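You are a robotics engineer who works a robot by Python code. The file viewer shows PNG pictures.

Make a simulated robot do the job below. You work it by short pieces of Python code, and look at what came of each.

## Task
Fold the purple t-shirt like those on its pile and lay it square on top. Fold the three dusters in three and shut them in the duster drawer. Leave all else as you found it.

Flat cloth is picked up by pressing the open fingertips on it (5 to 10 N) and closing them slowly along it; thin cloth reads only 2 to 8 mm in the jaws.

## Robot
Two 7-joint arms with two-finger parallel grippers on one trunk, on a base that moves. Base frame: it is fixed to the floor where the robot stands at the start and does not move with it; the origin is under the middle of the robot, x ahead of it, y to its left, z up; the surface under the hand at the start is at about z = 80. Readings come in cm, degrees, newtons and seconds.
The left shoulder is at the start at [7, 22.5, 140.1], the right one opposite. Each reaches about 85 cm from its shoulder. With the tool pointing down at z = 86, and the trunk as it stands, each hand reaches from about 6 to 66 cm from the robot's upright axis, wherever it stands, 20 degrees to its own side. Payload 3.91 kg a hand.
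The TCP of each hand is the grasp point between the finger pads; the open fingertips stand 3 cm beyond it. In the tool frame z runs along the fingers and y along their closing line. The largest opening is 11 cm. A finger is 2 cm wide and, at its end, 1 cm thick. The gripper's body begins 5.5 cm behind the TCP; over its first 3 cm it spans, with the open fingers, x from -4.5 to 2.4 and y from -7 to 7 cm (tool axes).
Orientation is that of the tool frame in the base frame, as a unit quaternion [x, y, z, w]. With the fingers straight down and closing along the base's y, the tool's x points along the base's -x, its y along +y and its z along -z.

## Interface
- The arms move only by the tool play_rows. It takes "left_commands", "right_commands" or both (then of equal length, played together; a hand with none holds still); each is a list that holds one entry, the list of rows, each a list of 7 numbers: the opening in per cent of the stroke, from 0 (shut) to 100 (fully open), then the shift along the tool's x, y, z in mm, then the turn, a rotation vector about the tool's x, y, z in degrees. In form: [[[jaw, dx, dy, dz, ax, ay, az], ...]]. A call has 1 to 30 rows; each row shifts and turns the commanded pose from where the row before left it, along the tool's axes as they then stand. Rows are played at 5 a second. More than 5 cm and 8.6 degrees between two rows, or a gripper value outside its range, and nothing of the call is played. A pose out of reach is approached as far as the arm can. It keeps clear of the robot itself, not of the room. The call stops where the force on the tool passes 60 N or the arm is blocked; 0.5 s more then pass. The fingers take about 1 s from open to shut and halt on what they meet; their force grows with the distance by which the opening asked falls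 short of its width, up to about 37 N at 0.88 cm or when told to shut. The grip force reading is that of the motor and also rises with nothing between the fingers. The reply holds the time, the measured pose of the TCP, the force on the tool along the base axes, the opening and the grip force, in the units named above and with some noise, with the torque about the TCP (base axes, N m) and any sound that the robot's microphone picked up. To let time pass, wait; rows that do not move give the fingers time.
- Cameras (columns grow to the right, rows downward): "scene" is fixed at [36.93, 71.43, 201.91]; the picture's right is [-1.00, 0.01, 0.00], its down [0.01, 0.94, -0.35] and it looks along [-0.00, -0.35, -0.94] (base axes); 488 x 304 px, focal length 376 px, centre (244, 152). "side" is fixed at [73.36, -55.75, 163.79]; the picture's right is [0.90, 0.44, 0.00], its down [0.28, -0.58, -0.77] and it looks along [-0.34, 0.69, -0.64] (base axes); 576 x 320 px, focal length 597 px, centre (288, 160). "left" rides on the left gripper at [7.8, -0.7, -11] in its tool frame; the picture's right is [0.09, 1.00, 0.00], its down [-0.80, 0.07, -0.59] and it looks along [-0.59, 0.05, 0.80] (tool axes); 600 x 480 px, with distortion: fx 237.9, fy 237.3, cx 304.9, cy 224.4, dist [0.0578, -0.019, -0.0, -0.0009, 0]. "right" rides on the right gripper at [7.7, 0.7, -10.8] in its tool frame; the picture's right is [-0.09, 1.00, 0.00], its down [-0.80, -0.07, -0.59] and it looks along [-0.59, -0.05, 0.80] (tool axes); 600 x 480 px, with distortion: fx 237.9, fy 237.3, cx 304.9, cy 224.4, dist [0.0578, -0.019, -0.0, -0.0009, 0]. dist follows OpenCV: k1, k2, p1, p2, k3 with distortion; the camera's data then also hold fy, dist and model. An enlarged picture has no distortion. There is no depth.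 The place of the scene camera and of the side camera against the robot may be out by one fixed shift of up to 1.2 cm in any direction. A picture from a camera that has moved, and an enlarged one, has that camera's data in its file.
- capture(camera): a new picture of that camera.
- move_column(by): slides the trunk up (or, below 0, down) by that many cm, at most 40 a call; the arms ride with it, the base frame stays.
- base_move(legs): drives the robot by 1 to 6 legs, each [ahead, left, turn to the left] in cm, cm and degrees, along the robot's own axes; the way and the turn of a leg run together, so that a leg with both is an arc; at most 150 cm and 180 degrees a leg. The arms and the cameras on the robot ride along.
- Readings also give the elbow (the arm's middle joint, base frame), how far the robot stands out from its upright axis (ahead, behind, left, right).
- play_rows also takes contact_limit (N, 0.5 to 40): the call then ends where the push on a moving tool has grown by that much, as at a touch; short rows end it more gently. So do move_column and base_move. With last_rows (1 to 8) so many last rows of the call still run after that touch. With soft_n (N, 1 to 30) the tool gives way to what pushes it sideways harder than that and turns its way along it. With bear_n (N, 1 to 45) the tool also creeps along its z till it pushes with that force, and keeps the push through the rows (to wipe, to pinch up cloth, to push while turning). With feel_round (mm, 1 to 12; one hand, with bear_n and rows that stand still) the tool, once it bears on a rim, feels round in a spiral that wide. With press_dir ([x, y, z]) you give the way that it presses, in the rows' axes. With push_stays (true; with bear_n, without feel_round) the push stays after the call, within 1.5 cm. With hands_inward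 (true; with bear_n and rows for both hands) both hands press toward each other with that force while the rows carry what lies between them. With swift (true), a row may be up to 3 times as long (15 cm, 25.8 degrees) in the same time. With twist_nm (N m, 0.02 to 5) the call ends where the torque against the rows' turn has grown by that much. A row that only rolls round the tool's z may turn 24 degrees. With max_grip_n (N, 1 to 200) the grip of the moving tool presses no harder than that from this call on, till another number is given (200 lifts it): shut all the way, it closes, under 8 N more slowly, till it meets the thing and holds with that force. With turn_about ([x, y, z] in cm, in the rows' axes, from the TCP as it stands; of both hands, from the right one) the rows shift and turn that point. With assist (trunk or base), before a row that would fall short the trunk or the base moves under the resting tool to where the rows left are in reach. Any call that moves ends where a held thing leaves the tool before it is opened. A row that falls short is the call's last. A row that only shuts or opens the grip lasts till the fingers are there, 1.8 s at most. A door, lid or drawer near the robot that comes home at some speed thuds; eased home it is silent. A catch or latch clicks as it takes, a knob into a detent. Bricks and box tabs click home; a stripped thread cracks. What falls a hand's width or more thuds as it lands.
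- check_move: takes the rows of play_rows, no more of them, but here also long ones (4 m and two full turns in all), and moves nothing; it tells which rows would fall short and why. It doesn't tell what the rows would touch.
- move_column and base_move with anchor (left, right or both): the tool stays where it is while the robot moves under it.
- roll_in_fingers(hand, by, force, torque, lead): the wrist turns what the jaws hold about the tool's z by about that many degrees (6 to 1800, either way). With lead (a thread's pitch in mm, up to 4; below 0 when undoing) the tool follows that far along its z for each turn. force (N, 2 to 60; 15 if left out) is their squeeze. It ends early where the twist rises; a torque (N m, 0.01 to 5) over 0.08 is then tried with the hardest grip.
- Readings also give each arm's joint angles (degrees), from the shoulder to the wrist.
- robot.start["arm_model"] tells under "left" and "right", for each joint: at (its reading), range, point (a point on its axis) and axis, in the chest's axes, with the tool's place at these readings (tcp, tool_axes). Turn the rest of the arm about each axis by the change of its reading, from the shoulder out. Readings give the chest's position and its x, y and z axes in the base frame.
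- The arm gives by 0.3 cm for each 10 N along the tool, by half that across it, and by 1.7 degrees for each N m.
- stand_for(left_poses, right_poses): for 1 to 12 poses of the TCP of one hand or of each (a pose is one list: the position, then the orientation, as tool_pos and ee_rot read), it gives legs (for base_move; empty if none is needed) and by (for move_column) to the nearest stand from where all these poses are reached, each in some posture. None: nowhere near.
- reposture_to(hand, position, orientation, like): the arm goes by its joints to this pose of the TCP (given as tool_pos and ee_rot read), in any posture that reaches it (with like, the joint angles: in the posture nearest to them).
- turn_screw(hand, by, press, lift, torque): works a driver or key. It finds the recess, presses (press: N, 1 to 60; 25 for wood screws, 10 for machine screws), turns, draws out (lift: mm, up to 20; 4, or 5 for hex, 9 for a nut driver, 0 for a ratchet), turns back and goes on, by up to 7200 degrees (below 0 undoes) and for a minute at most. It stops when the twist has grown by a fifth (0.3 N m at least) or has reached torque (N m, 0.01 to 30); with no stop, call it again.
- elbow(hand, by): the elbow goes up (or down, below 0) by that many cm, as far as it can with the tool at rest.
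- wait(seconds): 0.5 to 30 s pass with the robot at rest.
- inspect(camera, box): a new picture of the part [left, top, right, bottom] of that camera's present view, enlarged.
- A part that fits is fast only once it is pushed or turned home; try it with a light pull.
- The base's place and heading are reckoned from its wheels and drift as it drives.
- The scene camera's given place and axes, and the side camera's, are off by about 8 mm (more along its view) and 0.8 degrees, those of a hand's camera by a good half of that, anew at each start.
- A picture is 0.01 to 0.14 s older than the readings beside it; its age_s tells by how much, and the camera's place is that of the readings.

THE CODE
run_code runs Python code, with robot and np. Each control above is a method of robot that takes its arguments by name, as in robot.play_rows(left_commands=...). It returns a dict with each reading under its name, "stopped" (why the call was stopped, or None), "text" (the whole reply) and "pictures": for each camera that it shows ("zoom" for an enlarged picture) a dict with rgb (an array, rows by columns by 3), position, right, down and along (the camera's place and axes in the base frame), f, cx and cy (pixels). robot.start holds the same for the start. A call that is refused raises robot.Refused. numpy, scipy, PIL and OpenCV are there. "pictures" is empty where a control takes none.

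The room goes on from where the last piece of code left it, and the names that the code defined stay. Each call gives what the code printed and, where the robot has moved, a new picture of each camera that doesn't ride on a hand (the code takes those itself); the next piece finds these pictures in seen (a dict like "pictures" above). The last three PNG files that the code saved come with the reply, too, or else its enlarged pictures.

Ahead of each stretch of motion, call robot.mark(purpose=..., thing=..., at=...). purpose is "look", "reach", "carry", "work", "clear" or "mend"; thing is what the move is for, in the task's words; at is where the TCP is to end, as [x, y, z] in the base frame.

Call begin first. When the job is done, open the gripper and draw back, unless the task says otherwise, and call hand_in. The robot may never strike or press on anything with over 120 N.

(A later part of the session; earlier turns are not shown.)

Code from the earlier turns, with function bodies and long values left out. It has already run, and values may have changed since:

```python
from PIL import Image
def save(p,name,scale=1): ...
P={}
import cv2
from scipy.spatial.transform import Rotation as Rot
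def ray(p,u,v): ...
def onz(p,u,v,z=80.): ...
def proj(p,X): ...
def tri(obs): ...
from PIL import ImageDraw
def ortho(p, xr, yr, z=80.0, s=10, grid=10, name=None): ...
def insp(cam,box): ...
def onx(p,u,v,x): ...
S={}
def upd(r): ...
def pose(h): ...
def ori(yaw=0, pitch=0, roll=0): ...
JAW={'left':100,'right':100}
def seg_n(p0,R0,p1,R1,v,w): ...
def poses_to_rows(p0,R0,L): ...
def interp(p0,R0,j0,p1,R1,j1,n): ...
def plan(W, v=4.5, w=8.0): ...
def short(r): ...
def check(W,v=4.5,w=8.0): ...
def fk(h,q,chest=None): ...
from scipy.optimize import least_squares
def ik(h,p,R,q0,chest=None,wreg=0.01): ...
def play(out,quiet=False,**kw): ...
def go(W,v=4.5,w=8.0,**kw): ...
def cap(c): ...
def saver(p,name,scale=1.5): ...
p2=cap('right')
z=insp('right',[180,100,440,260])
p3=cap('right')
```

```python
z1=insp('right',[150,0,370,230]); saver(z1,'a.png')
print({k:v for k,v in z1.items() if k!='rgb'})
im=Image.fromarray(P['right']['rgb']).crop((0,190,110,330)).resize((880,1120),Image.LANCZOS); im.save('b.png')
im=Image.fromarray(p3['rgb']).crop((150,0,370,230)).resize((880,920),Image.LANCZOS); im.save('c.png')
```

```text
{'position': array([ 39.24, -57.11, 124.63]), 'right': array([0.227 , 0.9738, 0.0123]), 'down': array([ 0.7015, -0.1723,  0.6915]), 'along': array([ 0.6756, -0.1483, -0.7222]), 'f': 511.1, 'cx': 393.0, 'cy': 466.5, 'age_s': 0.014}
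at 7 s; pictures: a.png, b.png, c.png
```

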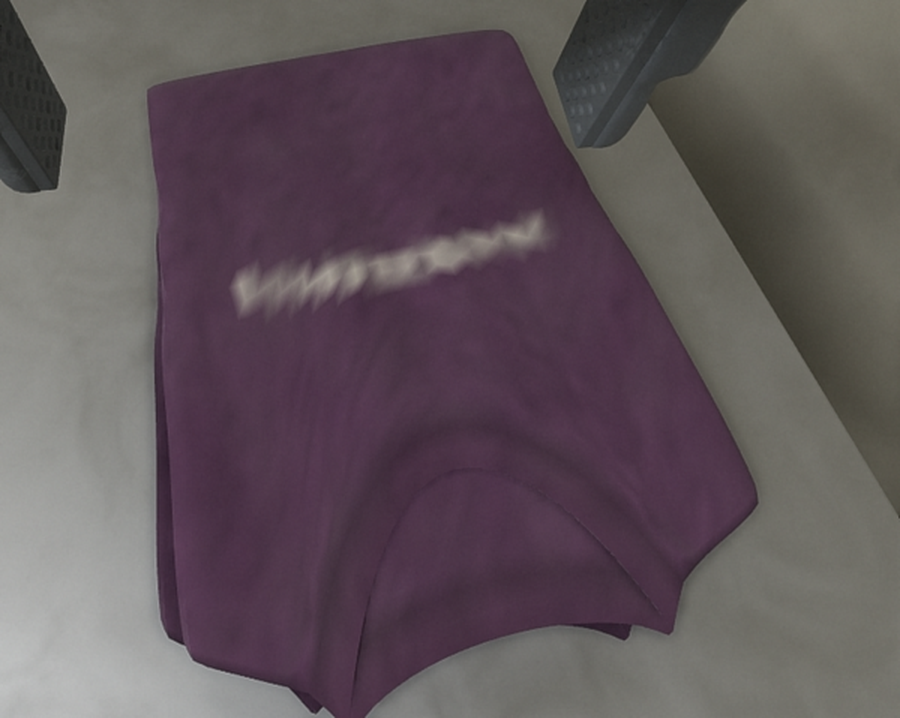

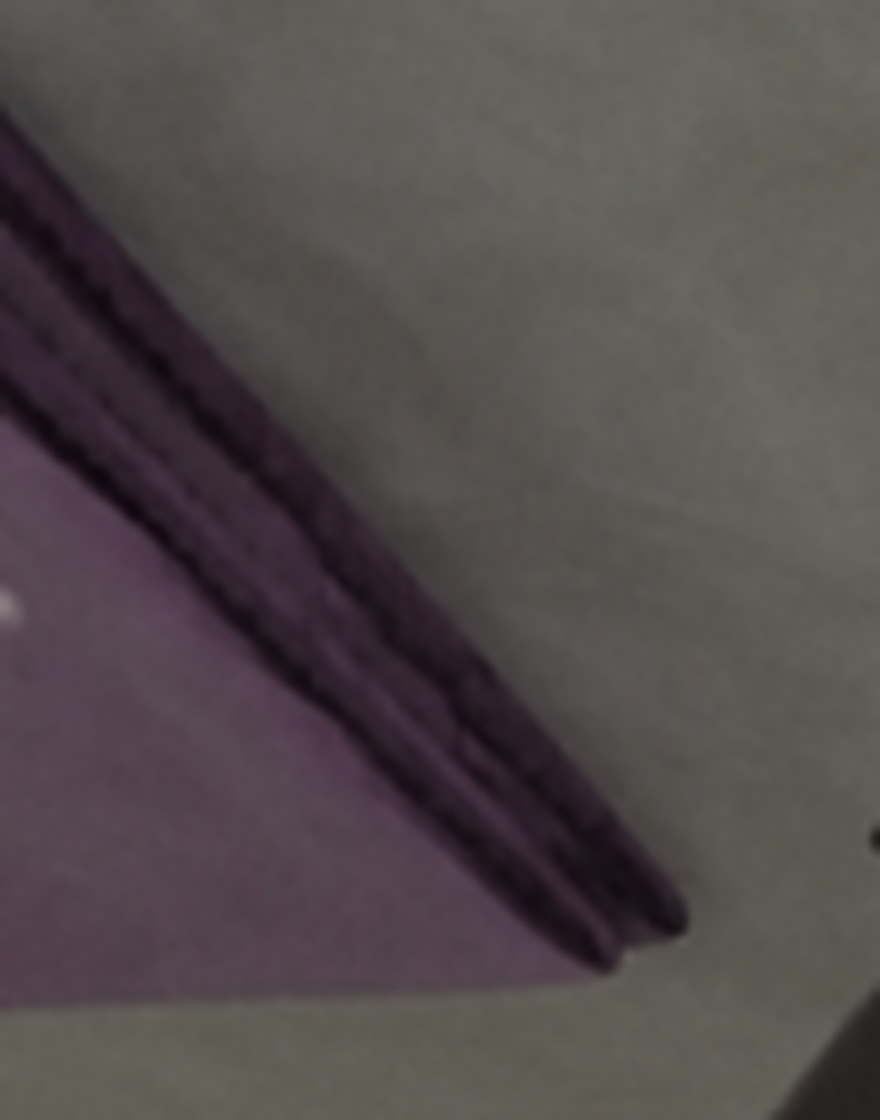

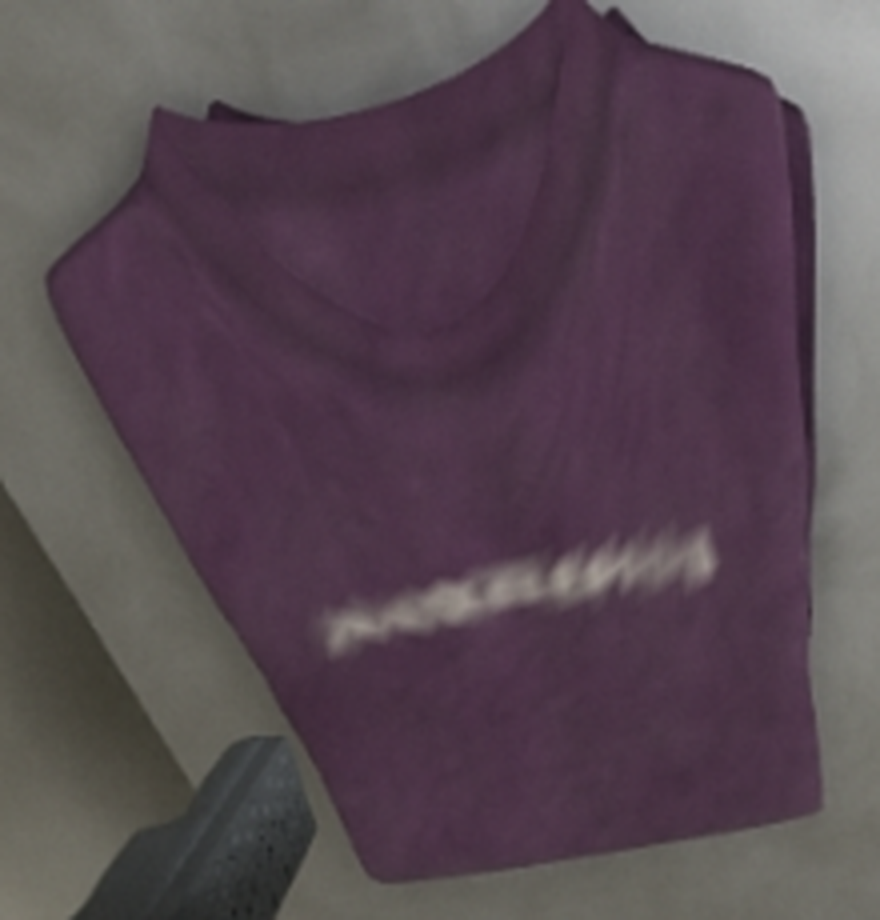

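```python
X,res=tri([(P['right'],612/8,190+972/8),(p3,150+820/4,812/4)]); print('far-left corner',X,res)
X2,res=tri([(P['right'],10/8,190+608/8),(p3,150+712/4,565/4)]); print('print end',X2,res)
for zt in (X[2],):
  for n,(u,v) in dict(FL=(820,812),FR=(372,880),NR=(48,278),NL=(772,80),CR=(158,108),CL=(565,-3),neck=(420,335)).items():
    print(n,onz(p3,150+u/4,v/4,zt).round(1))
# table's right edge and front edge
print(onz(p3,600-770/1.5,480-710/1.5,80),onz(p3,600-610/1.5,480-440/1.5,80))
for uv in [(294,10),(293,100),(292,200),(291,300)]: print('scene edge',onz(P['scene'],*uv,80).round(1))
for uv in [(10/1.5,25/1.5),(450/1.5,100/1.5),(890/1.5,162/1.5)]: print('left edge',onz(P['left'],*uv,80).round(1))
for uv in [(377,29),(250,165),(110,319)]: print('side edge',onz(P['side'],*uv,80).round(1))
# handle
X,res=tri([(P['left'],716/1.5,74/1.5),(P['scene'],603/2,511/2)]); print('handle',X,res)
X,res=tri([(P['left'],845/1.5,95/1.5),(P['scene'],603/2,599/2)]); print('handle',X,res)
z=insp('left',[340,20,600,140]); saver(z,'a.png')
z=insp('scene',[190,215,320,304]); save(z,'b.png',2)
z=insp('side',[320,40,560,190]); save(z,'c.png',2)
```

```text
far-left corner [ 75.04575519 -53.23468772  82.0085811 ] [np.float64(0.1447078736852816), np.float64(0.14470787368531343)]
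print end [ 59.06501796 -56.86869689  82.51012111] [np.float64(0.03275200870177363), np.float64(0.03275200870177938)]
FL [ 75.2 -53.2  82. ]
FR [ 74.1 -80.1  82. ]
NR [ 42.9 -79.2  82. ]
NL [ 43.4 -52.3  82. ]
CR [ 39.5 -72.6  82. ]
CL [ 39.9 -58.5  82. ]
neck [ 47.6 -66.5  82. ]
[ 34.6134113  -85.43037846  80.        ] [ 63.81594113 -87.61337668  80.        ]
scene edge [ 15.8 -34.3  80. ]
scene edge [18.5  6.3 80. ]
scene edge [20.8 43.4 80. ]
scene edge [22.8 74.2 80. ]
left edge [21.6  6.7 80. ]
left edge [22.9 37.6 80. ]
left edge [24.2 74.8 80. ]
side edge [ 26.6 100.4  80. ]
side edge [22.8 29.3 80. ]
side edge [ 20.9 -15.5  80. ]
handle [18.71721444 60.60001888 74.42411772] [np.float64(0.771746734936242), np.float64(0.7717467349362356)]
handle [19.2513209  74.1037813  72.83754312] [np.float64(0.6911169956034601), np.float64(0.6911169956034647)]
at 7 s; pictures: a.png, b.png, c.png
```

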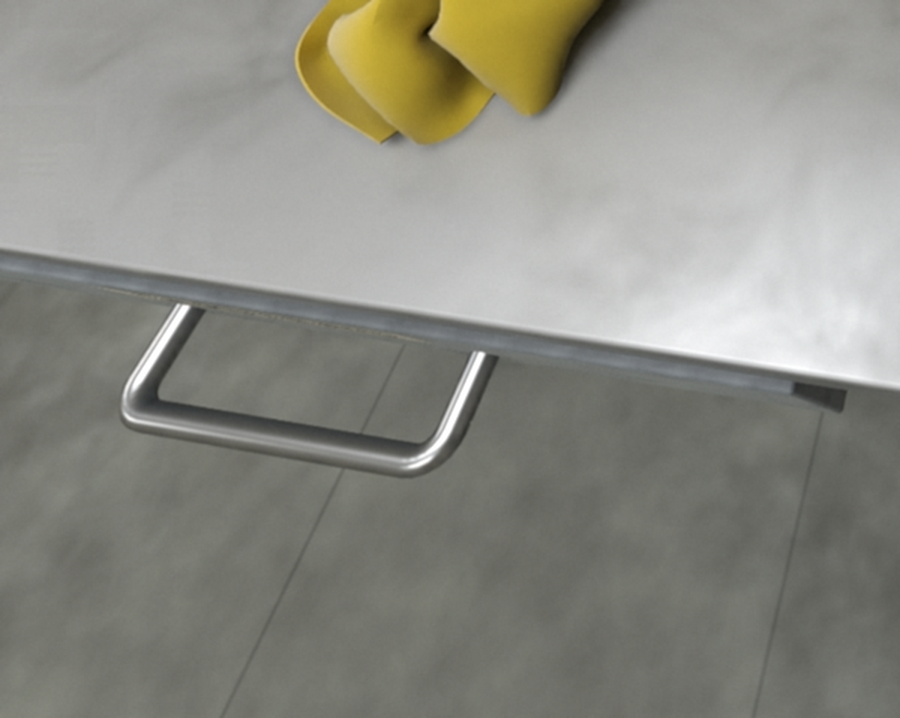

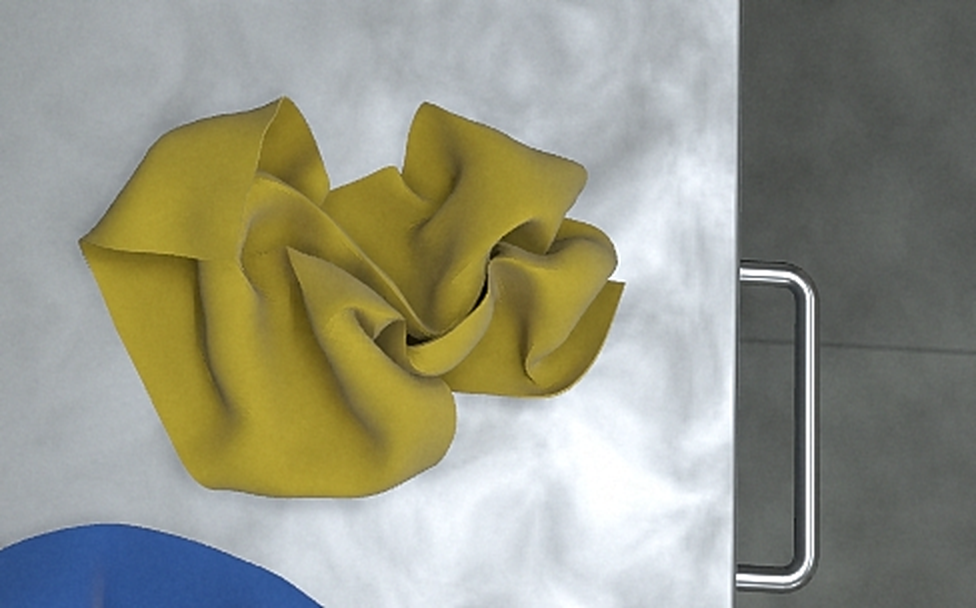

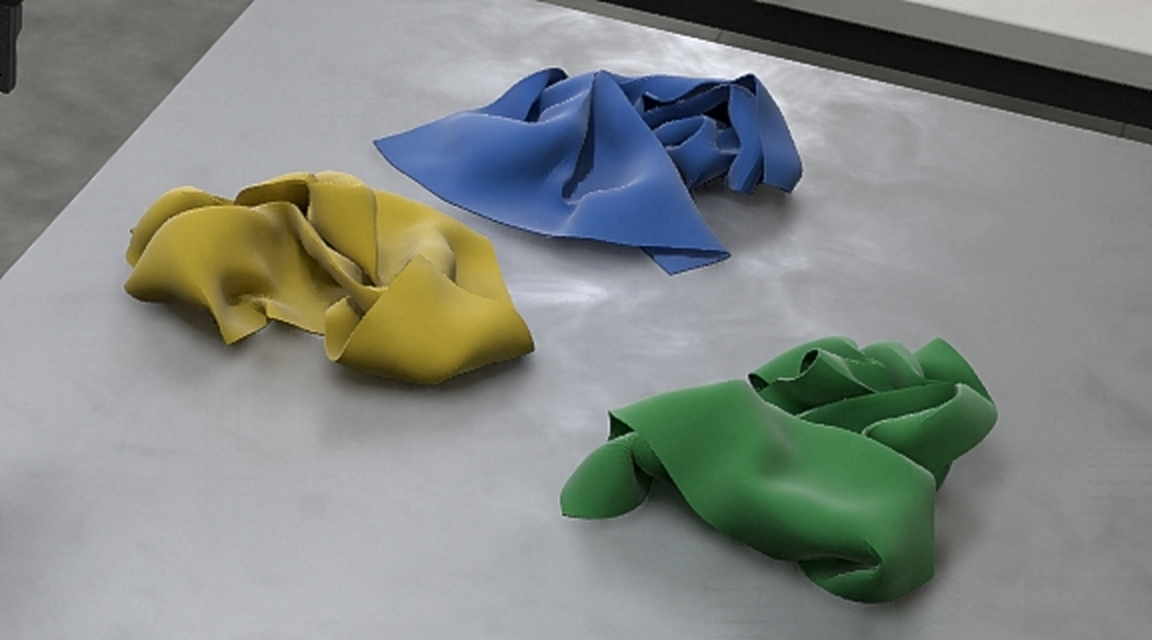

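```python
def enh(rgb,g=0.6,clahe=2.0):
    a=np.asarray(rgb).astype(np.uint8)
    a=(255*(a/255.)**g).astype(np.uint8)
    if clahe:
        lab=cv2.cvtColor(a,cv2.COLOR_RGB2LAB); lab[...,0]=cv2.createCLAHE(clahe,(3,3)).apply(lab[...,0]); a=cv2.cvtColor(lab,cv2.COLOR_LAB2RGB)
    return a
def avg(cam,box,n=3):
    ps=[insp(cam,box) for _ in range(n)]; p=dict(ps[0]); p['rgb']=np.mean([q['rgb'] for q in ps],0).round().astype(np.uint8); return p
def show(p,name,scale=2,g=0.65,clahe=2.0,rot=0):
    im=Image.fromarray(enh(p['rgb'],g,clahe)); im=im.resize((int(im.width*scale),int(im.height*scale)),Image.LANCZOS)
    if rot: im=im.rotate(rot,expand=True)
    im.save(name)
zs=avg('scene',[158,58,248,128]); show(zs,'a.png',2.4)
zd=avg('side',[270,208,430,320]); show(zd,'b.png',2)
zl=avg('left',[0,170,170,310]); show(zl,'c.png',1.6,rot=180)
```

```text
at 7 s; pictures: a.png, b.png, c.png
```

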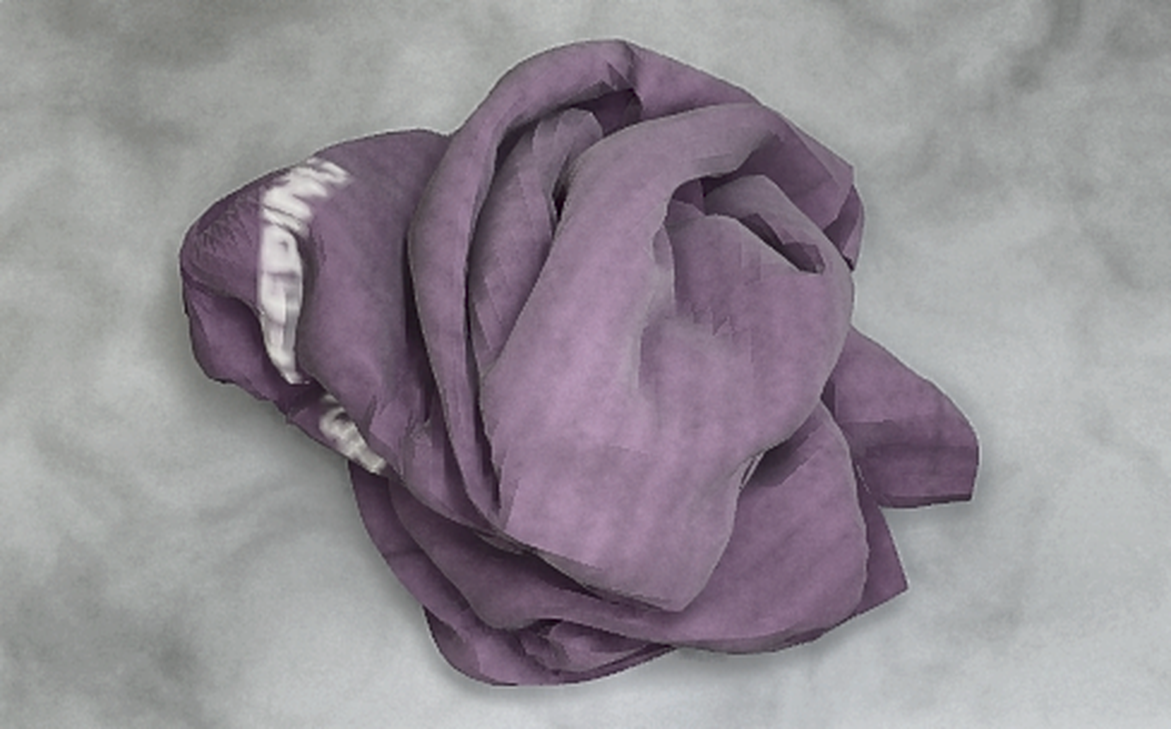

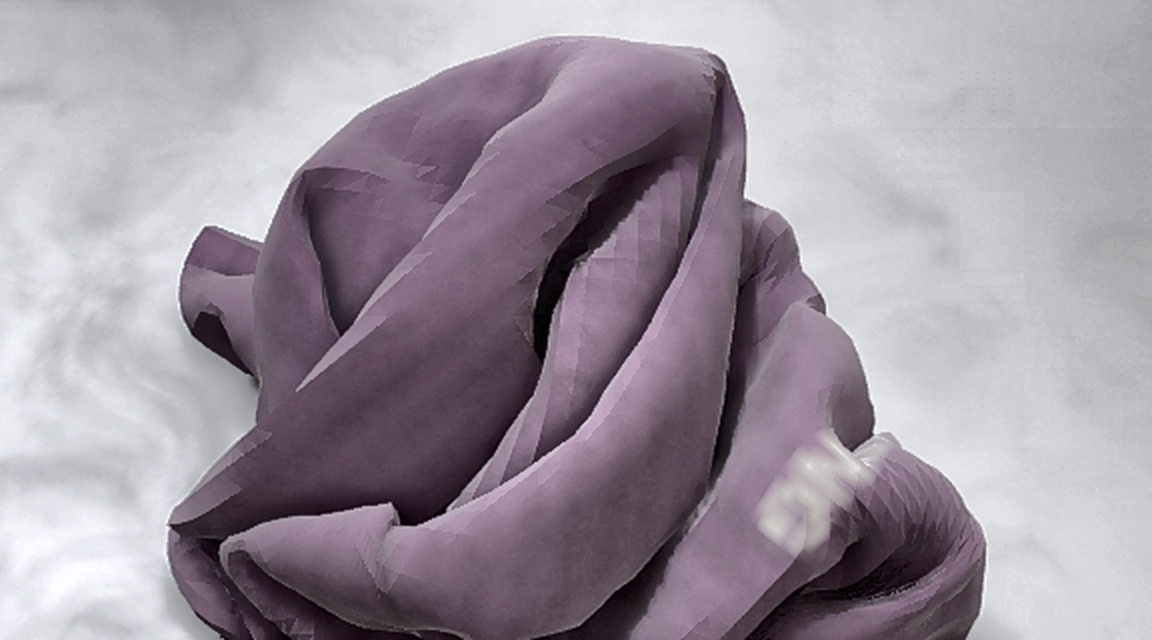

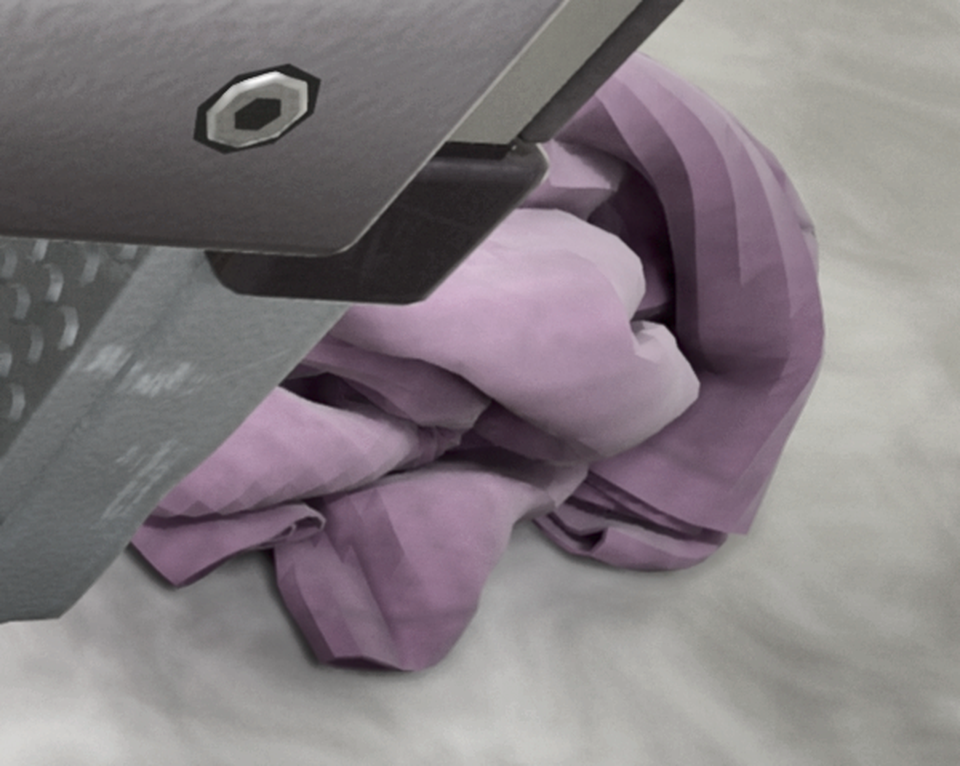

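```python
W={'right':[([43,-4,101],ori(0,0),70)]}
check(W)
robot.mark(purpose='reach',thing='purple t-shirt (hem)',at=[43,-4,101])
r=go(W)
p4=cap('right'); 
zr=avg('right',[190,40,450,250]); show(zr,'a.png',1.8,rot=180)
```

```text
every row is in reach
t=10.3 stopped=None
  l p=[28.56, 38.57, 102.92] z^=[-0.0, -0.0, -1.0] F=[0.0, 0.6, 1.6] w=11.0 gf=0.0 J=[-55.6, 78.5, 35.8, 125.3, -76.8, -17.0, 115.1]
  r p=[42.81, -3.95, 101.1] z^=[-0.0, -0.0, -1.0] F=[-0.2, -0.7, 0.0] w=7.7 gf=0.0 J=[79.7, 19.7, -100.8, 93.9, -76.6, -10.6, 163.6]
  TEXT: right joints allow a turn about the tool's z of: [10.0, -360.0]
at 10 s; pictures: scene, side, a.png
```

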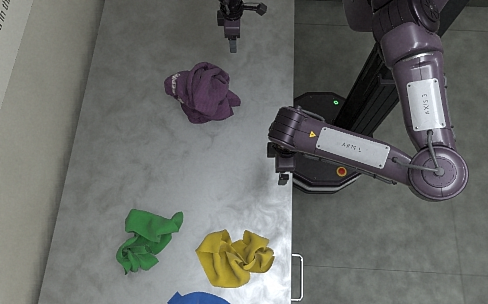

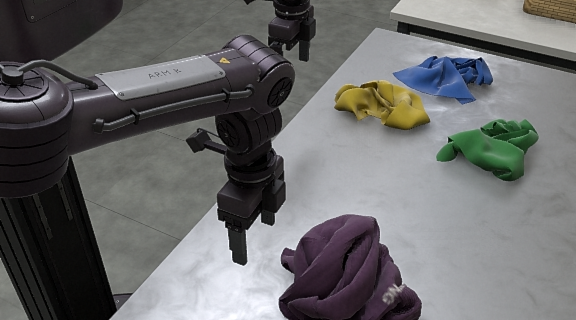

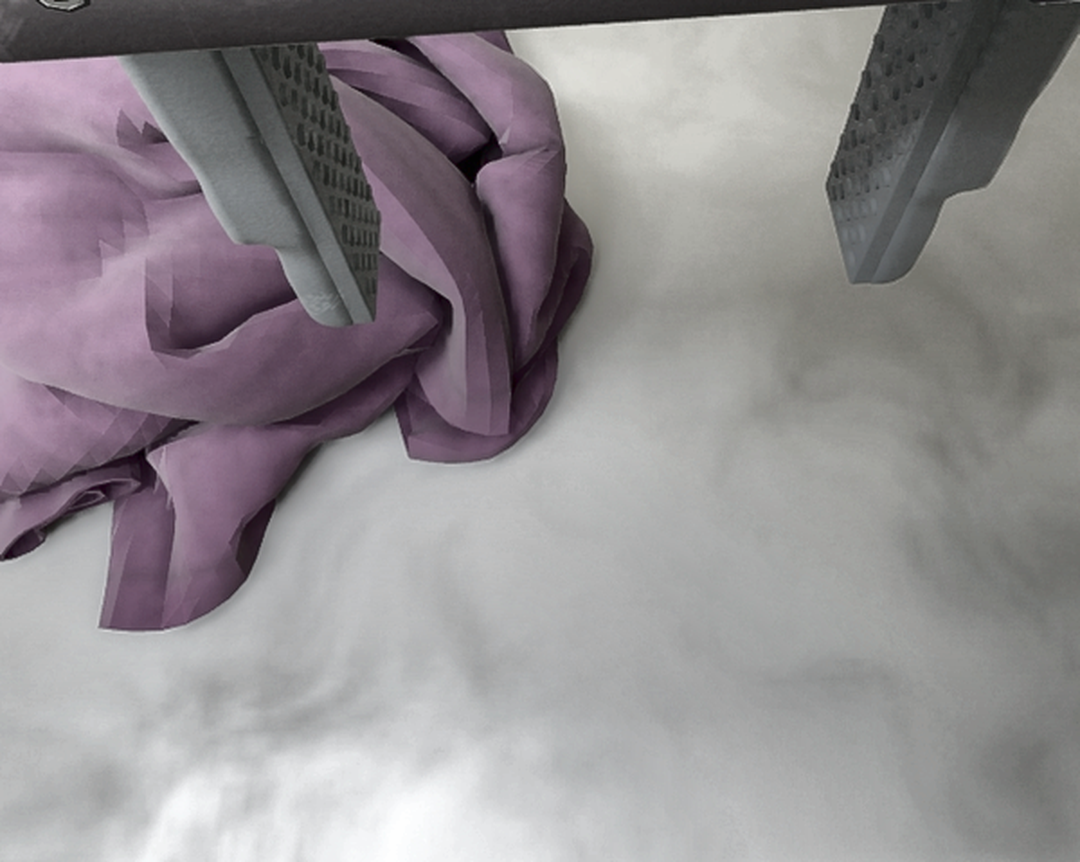

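```python
def tipcorners(h):
    p,R=pose(h); w=S[h+'_grip_width']; out=[]
    for s in(1,-1):
        out.append([p+R.apply([x,s*(w/2+t),3.0]) for x,t in[(-1,0),(1,0),(1,1),(-1,1)]])
    return np.array(out)
def boxaround(p,X,half):
    u,v=proj(p,X); H,W=p['rgb'].shape[:2]; hw=half*W/H
    u=np.clip(u,hw,W-hw); v=np.clip(v,half,H-half)
    return [float(u-hw),float(v-half),float(u+hw),float(v+half)]
def tipview(cam,h,half=26,scale=2,fix=lambda p:p):
    p0=fix(cap(cam)); T=tipcorners(h); z=fix(avg(cam,boxaround(p0,T.reshape(-1,3).mean(0),half),2))
    im=Image.fromarray(enh(z['rgb'],0.7,1.0)); im=im.resize((im.width*scale,im.height*scale),Image.LANCZOS); D=ImageDraw.Draw(im)
    for q in T:
        uv=proj(z,q)*scale; D.line([tuple(x) for x in np.r_[uv,uv[:1]]],fill=(255,0,0))
    print(cam,h,[ (proj(z,q)*scale).round().tolist() for q in T])
    return im,z,T
im1,zc1,T1=tipview('scene','right'); im2,zc2,T2=tipview('scene','left'); im3,zc3,T3=tipview('side','right',32); im4,zc4,T4=tipview('side','left',27)
def stack(ims,name,horiz=False):
    if horiz:
        o=Image.new('RGB',(sum(i.width for i in ims),max(i.height for i in ims))); x=0
        for i in ims: o.paste(i,(x,0)); x+=i.width
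    else:
        o=Image.new('RGB',(max(i.width for i in ims),sum(i.height for i in ims))); y=0
        for i in ims: o.paste(i,(0,y)); y+=i.height
    o.save(name)
stack([im1,im2],'a.png'); stack([im3,im4],'b.png')
```

```text
scene right [[[451.0, 421.0], [523.0, 420.0], [523.0, 451.0], [451.0, 452.0]], [[453.0, 190.0], [524.0, 189.0], [524.0, 160.0], [454.0, 161.0]]]
scene left [[[455.0, 524.0], [538.0, 523.0], [540.0, 563.0], [456.0, 565.0]], [[439.0, 94.0], [519.0, 93.0], [518.0, 55.0], [437.0, 56.0]]]
side right [[[755.0, 171.0], [638.0, 130.0], [668.0, 87.0], [784.0, 129.0]], [[511.0, 523.0], [388.0, 476.0], [354.0, 524.0], [477.0, 572.0]]]
side left [[[761.0, 185.0], [658.0, 159.0], [682.0, 134.0], [784.0, 159.0]], [[488.0, 491.0], [380.0, 462.0], [352.0, 492.0], [461.0, 521.0]]]
at 10 s; pictures: a.png, b.png
```

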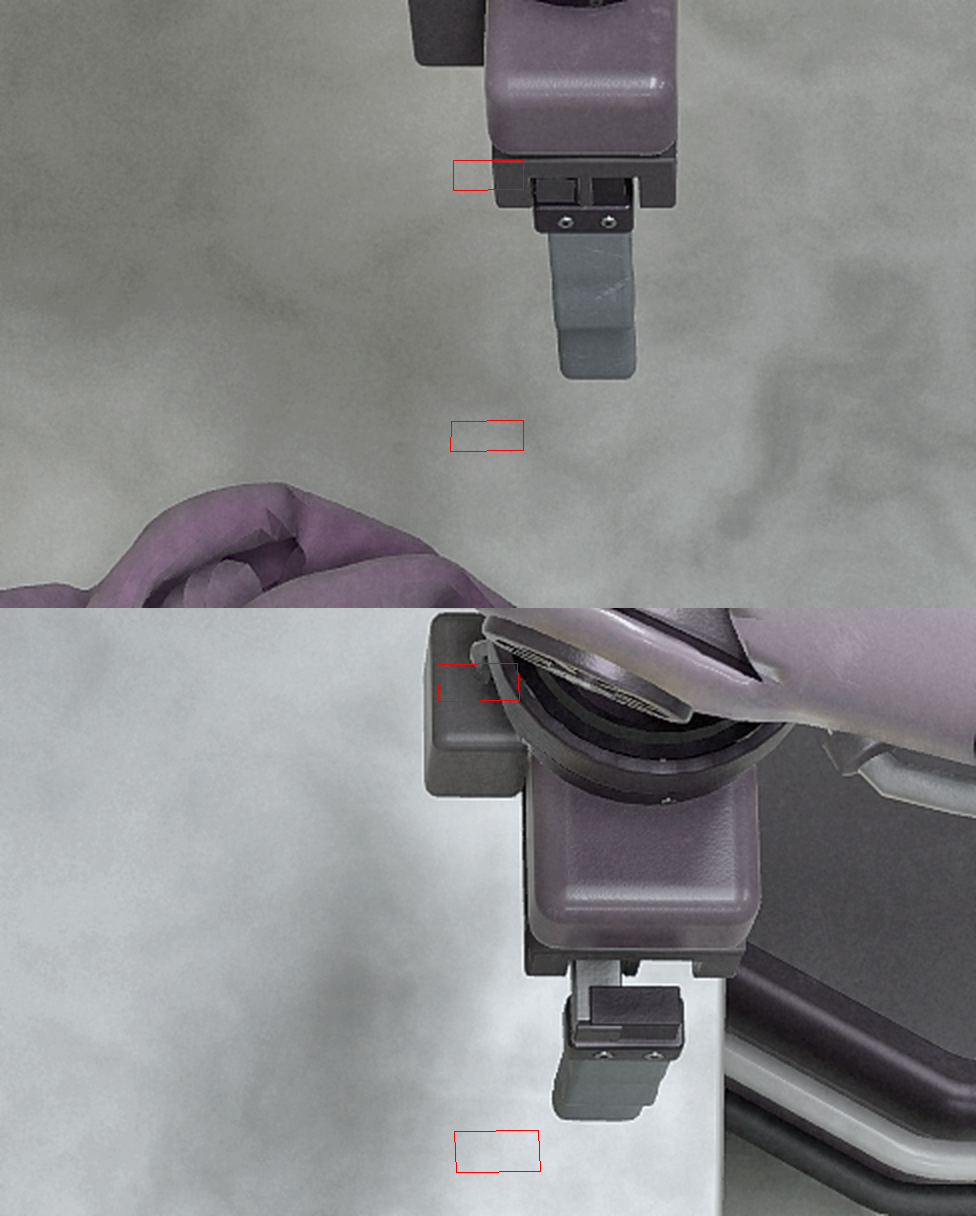

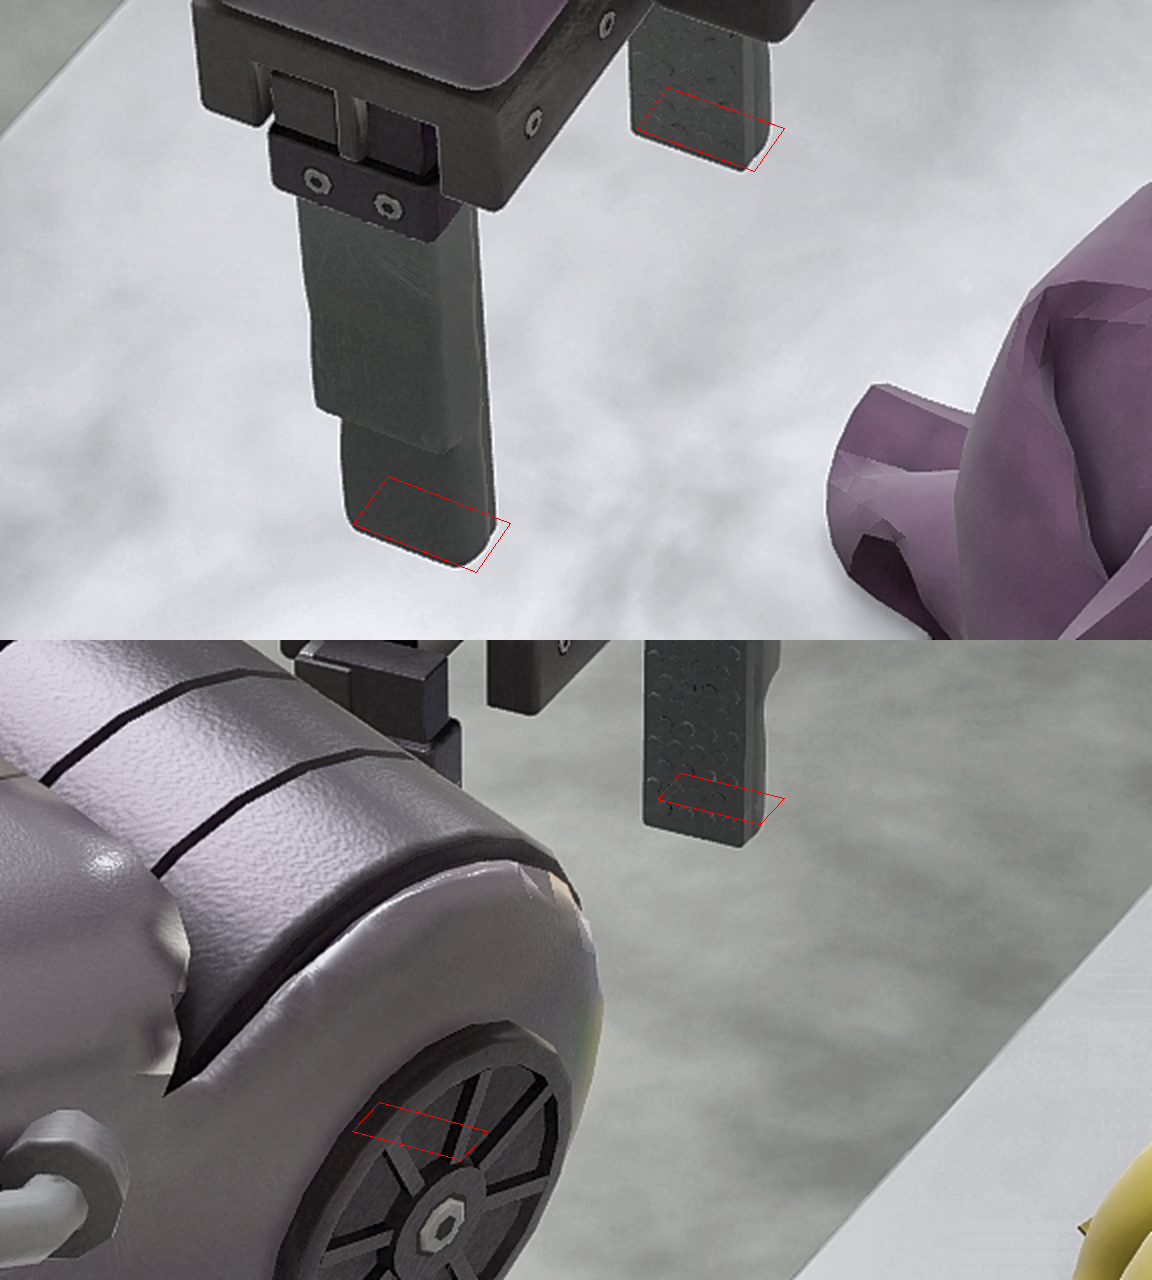

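```python
CAL={c:np.zeros(6) for c in('scene','side','left','right')}
def fixp(p,cam,cal=None):
    c=(CAL if cal is None else cal)[cam]; q=dict(p)
    if q.get('fixed'): return q
    A=np.array([p['right'],p['down'],p['along']],float).T
    U,_,Vt=np.linalg.svd(A); A=U@Vt
    B=A@Rot.from_rotvec(c[3:],degrees=True).as_matrix()
    q['position']=np.array(p['position'])+A@c[:3]; q['right'],q['down'],q['along']=B.T; q['fixed']=True
    return q
def r180(p,u,v,s): H,W=p['rgb'].shape[:2]; return (W-u/s,H-v/s)
zy=insp('scene',[190,215,320,304]); zsd=insp('side',[320,40,560,190]); zly=insp('left',[340,20,600,140])
KN=[('scene',zc1,(598/2,379/2),(T1[0][2]+T1[0][3])/2-[0,.12,0]),('scene',zc2,(598/2,512/2),(T2[0][2]+T2[0][3])/2-[0,.15,0]),
 ('side',zc3,(745/2,171/2),T3[0][0]),('side',zc3,(632/2,133/2),T3[0][1]),('side',zc3,(408/2,548/2),(T3[1][2]+T3[1][3])/2+[0,.12,0]),
 ('side',zc4,(745/2,208/2),T4[0][0]),('side',zc4,(644/2,184/2),T4[0][1])]
FT={'sl1':[('scene',zs,(972/2.4,499/2.4)),('side',zd,(205/2,227/2)),('right',zr,r180(zr,100,628,1.8)),('left',zl,r180(zl,320,660,1.6))],
 'band':[('scene',zs,(851/2.4,167/2.4)),('side',zd,(170/2,527/2)),('right',zr,r180(zr,510,433,1.8)),('left',zl,r180(zl,748,533,1.6))],
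 'sl2':[('scene',zs,(905/2.4,588/2.4)),('left',zl,r180(zl,178,585,1.6))],
 'y1':[('scene',zy,(80/2,241/2)),('side',zsd,(534/2,349/2))],
 'y2':[('scene',zy,(425/2,102/2)),('side',zsd,(228/2,344/2))],
 'y3':[('scene',zy,(624/2,283/2)),('left',zly,r180(zly,382,142,1.5))],
 'y4':[('scene',zy,(289/2,248/2)),('side',zsd,(422/2,257/2))],
}
def ba(KN,FT):
    cams=list(CAL); names=list(FT)
    X0=np.array([tri([(fixp(p,c),*uv) for c,p,uv in FT[n]])[0] for n in names])
    def f(x):
        cal={c:x[6*i:6*i+6] for i,c in enumerate(cams)}; X=x[24:].reshape(-1,3); e=[]
        for c in cams:
            sp,sr=(1.0,.8) if c in('scene','side') else (.3,.45)
            e+=list(cal[c][:3]/sp)+list(cal[c][3:]/sr)
        def er(c,p,uv,Xw,s):
            o,d=ray(fixp(p,c,cal),*uv); return list(np.cross(Xw-o,d)/s)
        for c,p,uv,Xw in KN: e+=er(c,p,uv,Xw,.12)
        for n,Xw in zip(names,X):
            for c,p,uv in FT[n]: e+=er(c,p,uv,Xw,.2)
        return np.array(e)
    s=least_squares(f,np.r_[np.concatenate([CAL[c] for c in cams]),X0.ravel()],loss='soft_l1',f_scale=1.5)
    for i,c in enumerate(cams): CAL[c]=s.x[6*i:6*i+6]; print(c,CAL[c].round(2))
    for n in names:
        X,res=tri([(fixp(p,c),*uv) for c,p,uv in FT[n]]); print(n,X.round(2),np.round(res,2))
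    for c,p,uv,Xw in KN:
        o,d=ray(fixp(p,c),*uv); print(c,np.linalg.norm(np.cross(Xw-o,d)).round(2),end='; ')
ba(KN,FT)
print()
for uv in [(294,10),(293,100),(292,200),(291,300)]: print('scene edge',onz(fixp(P['scene'],'scene'),*uv,80).round(1))
for uv in [(10/1.5,25/1.5),(450/1.5,100/1.5),(890/1.5,162/1.5)]: print('left edge',onz(fixp(P['left'],'left'),*uv,80).round(1))
for uv in [(377,29),(250,165),(110,319)]: print('side edge',onz(fixp(P['side'],'side'),*uv,80).round(1))
```

```text
scene [-0.95 -0.12  0.49 -0.79 -0.83 -0.7 ]
side [-0.13  0.47 -0.31  0.36  0.18 -0.08]
left [-0.11 -0.03  0.2   0.03 -0.14  0.43]
right [ 0.17  0.   -0.21  0.11  0.36  0.02]
sl1 [40.84 10.89 80.77] [0.07 0.32 0.24 0.17]
band [45.18 -1.13 82.27] [0.02 0.13 0.14 0.12]
sl2 [43.09 14.31 80.82] [0.03 0.03]
y1 [54.11 61.04 81.3 ] [0.13 0.13]
y2 [38.52 54.64 80.82] [0.05 0.05]
y3 [29.43 62.81 81.52] [0.12 0.12]
y4 [45.67 61.86 84.51] [1.17 1.17]
scene 0.08; scene 0.06; side 0.08; side 0.07; side 0.06; side 0.05; side 0.04; 
scene edge [ 20.  -31.5  80. ]
scene edge [21.8  8.2 80. ]
scene edge [23.5 44.8 80. ]
scene edge [24.9 75.3 80. ]
left edge [21.4  6.9 80. ]
left edge [22.9 37.6 80. ]
left edge [24.5 74.6 80. ]
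side edge [ 26.5 102.3  80. ]
side edge [22.8 29.8 80. ]
side edge [ 21.  -15.4  80. ]
at 10 s; pictures: 067_zoom.png, 068_zoom.png, 069_zoom.png
```

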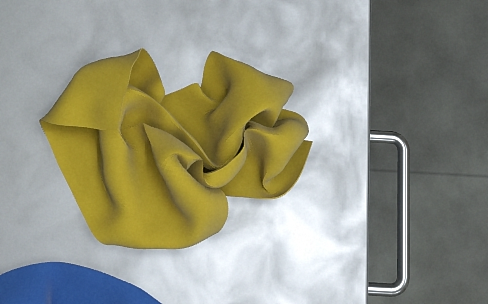

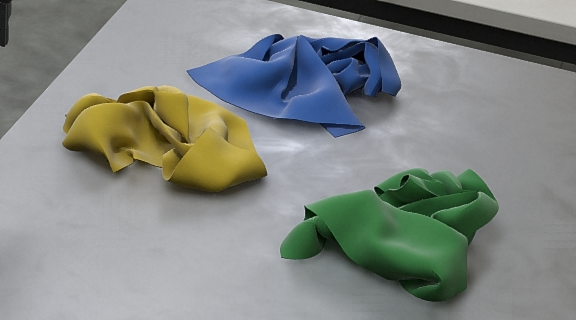

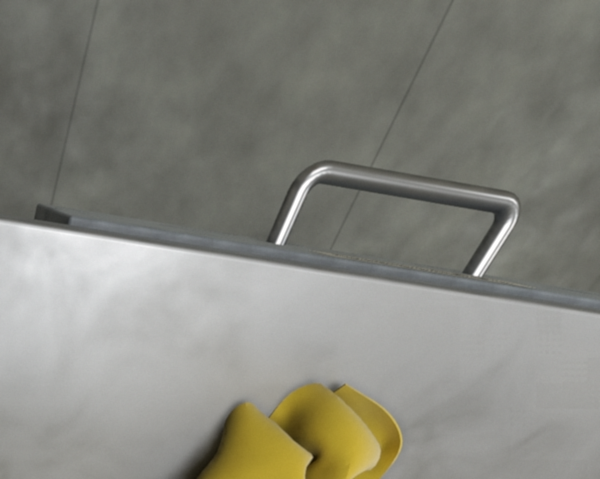

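```python
_cap,_insp=cap,insp
def cap(c): return fixp(robot.capture(camera=c)['pictures'][c],c)
def insp(c,box): return fixp(robot.inspect(camera=c,box=[float(b) for b in box])['pictures']['zoom'],c)
def pinch(hs,bear=6,nwait=4,nclose=7,nhold=2,**kw):
    k={}
    for h in hs:
        j0=JAW[h]
        k[h+'_commands']=[[[j0,0,0,0,0,0,0]]*nwait+[[float(j0*(1-(i+1)/nclose)),0,0,0,0,0,0] for i in range(nclose)]+[[0,0,0,0,0,0,0]]*nhold]
    if bear: kw['bear_n']=bear
    r=upd(robot.play_rows(**k,**kw))
    for h in hs: JAW[h]=0
    print(short(r)); 
    ex=[l for l in r['text'].split('\n') if not any(l.startswith(s) for s in('time_s','left_','right_','trunk','robot x','stands','chest'))]
    if ex: print('  TEXT:',' | '.join(ex))
    return r
R1=ori(22,0)
W={'right':[([41.5,8.0,91],R1,62),([42.3,8.6,84.6],R1,62,3)]}
check(W)
robot.mark(purpose='reach',thing='purple t-shirt (sleeve)',at=[42.3,8.6,83.4])
r=go(W)
zr=avg('right',[190,40,450,250],2); show(zr,'a.png',1.5,rot=180)
```

```text
every row is in reach
t=12.9 stopped=None
  l p=[28.57, 38.68, 102.87] z^=[-0.0, -0.0, -1.0] F=[1.3, -0.4, 0.5] w=11.0 gf=0.2 J=[-55.5, 78.6, 35.7, 125.3, -76.7, -16.9, 115.2]
  r p=[42.3, 8.69, 84.71] z^=[0.0, 0.01, -1.0] F=[-2.5, -1.7, 0.4] w=6.8 gf=0.1 J=[62.7, -12.3, -114.7, 48.2, -58.3, -8.5, 132.1]
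  TEXT: right joints allow a turn about the tool's z of: [100.0, -80.0]
at 13 s; pictures: scene, side, a.png
```

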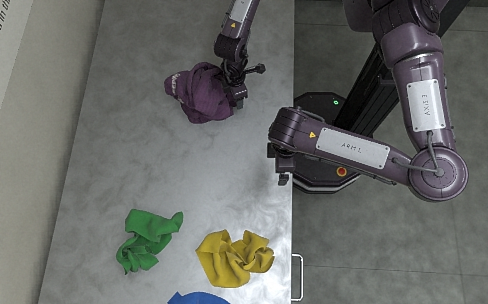

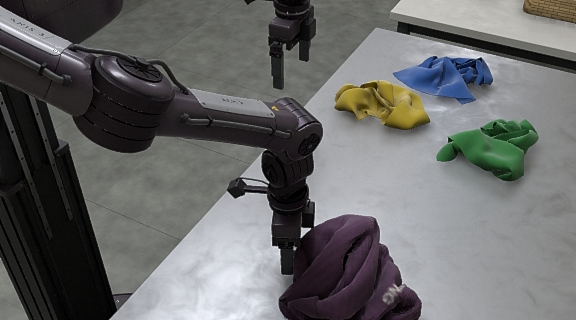

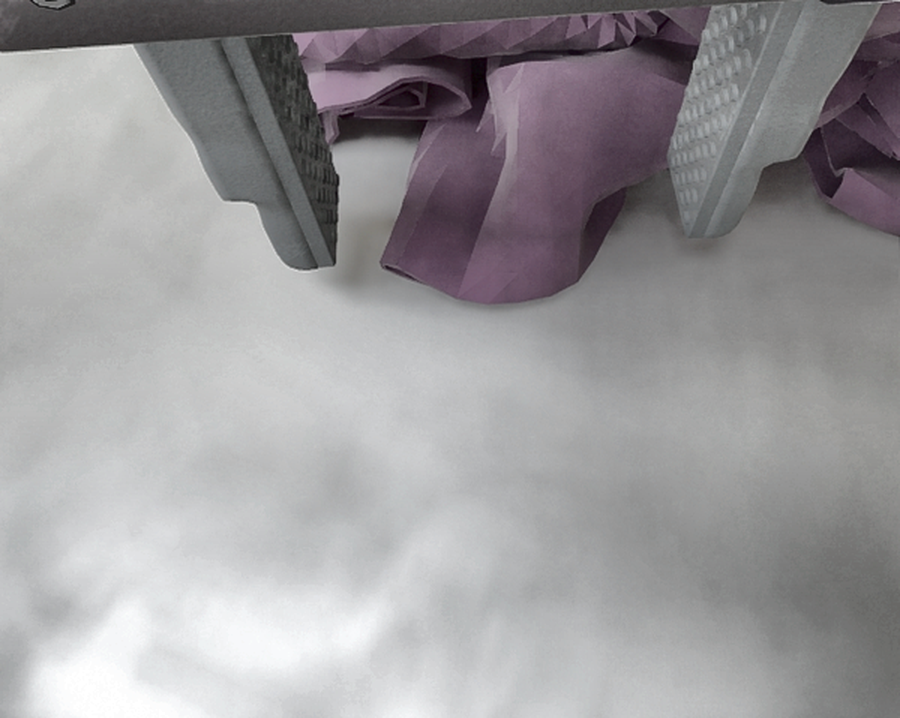

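```python
r=pinch(['right'],bear=5,nwait=6,nclose=6)
zr=avg('right',[190,40,450,250],2); show(zr,'a.png',1.5,rot=180)
```

```text
t=22.1 stopped=None
  l p=[28.56, 38.67, 102.89] z^=[-0.0, -0.0, -1.0] F=[1.0, -0.1, 0.5] w=11.0 gf=0.2 J=[-55.5, 78.7, 35.6, 125.2, -76.6, -16.9, 115.2]
  r p=[42.24, 8.78, 83.31] z^=[0.01, 0.01, -1.0] F=[-0.7, -3.1, 4.6] w=0.42 gf=13.1 J=[60.6, -13.9, -115.5, 44.0, -56.9, -8.1, 130.1]
  TEXT: right joints allow a turn about the tool's z of: [100.0, -60.0]
at 22 s; pictures: scene, side, a.png
```

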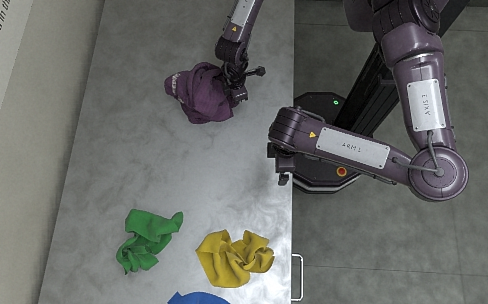

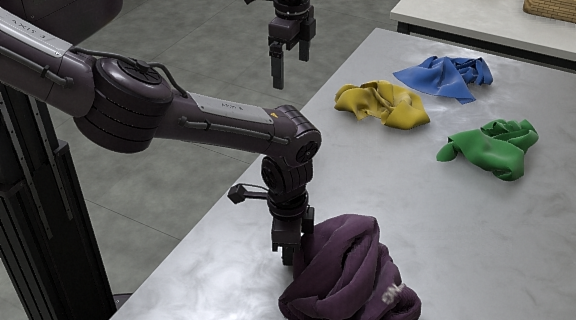

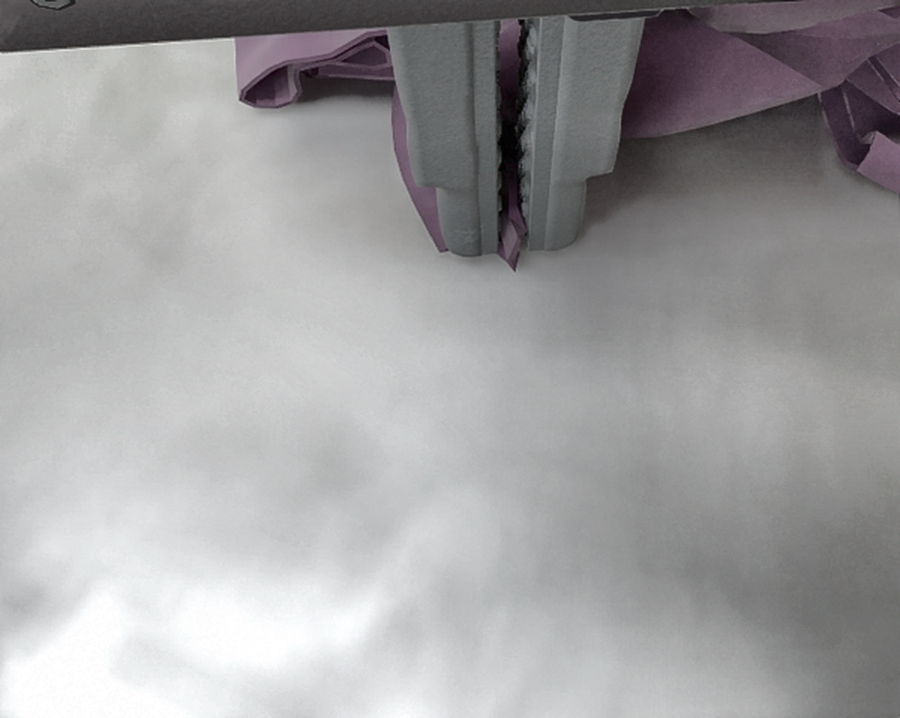

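```python
ZT=80.3
W={'right':[([41,6,86.5],ori(20,0,3),0,2),([36,-4,88],ori(15,0,12),0,4)],
   'left':[([31,33,101],ori(-5,0),80),([38,21,95],ori(-20,0,-5),60)]}
check(W)
robot.mark(purpose='work',thing='purple t-shirt (draw one sleeve out, reach for the other)',at=[36,-4,88])
r=go(W)
zs=avg('scene',[158,48,268,138]); show(zs,'a.png',2.2)
zl=avg('left',[140,30,420,250],2); show(zl,'b.png',1.6,rot=180)
zr=cap('right'); show(zr,'c.png',1.5,rot=180)
```

```text
left hand would fall short: row 5, 6 (row 5: joint 1, 2 at its end (1 is at the shoulder); short by 0.7 cm and 1.0 degrees; another posture of the arm reaches the last pose; with assist the robot looks for a place from which the rows are in reach)
t=24.3 stopped=None
  l p=[35.9, 24.36, 96.9] z^=[-0.02, -0.06, -1.0] F=[0.1, 0.0, 2.2] w=6.58 gf=0.0 J=[-66.1, 146.4, 16.8, 117.7, -25.9, -2.5, 141.8]
  r p=[37.36, -1.69, 87.41] z^=[-0.05, 0.16, -0.99] F=[-0.3, -1.9, -1.5] w=0.42 gf=12.7 J=[65.3, 19.2, -110.5, 86.6, -52.2, -15.3, 136.9]
  TEXT: left hand out of reach, approached as far as the arm can: row 5 (row 5: joint 1, 2 at its end (1 is at the shoulder); short by 0.7 cm and 1.0 degrees) | left joints allow a turn about the tool's z of: [310.0, -30.0] | right joints allow a turn about the tool's z of: [180.0, -330.0]
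at 24 s; pictures: scene, side, a.png, b.png, c.png
```

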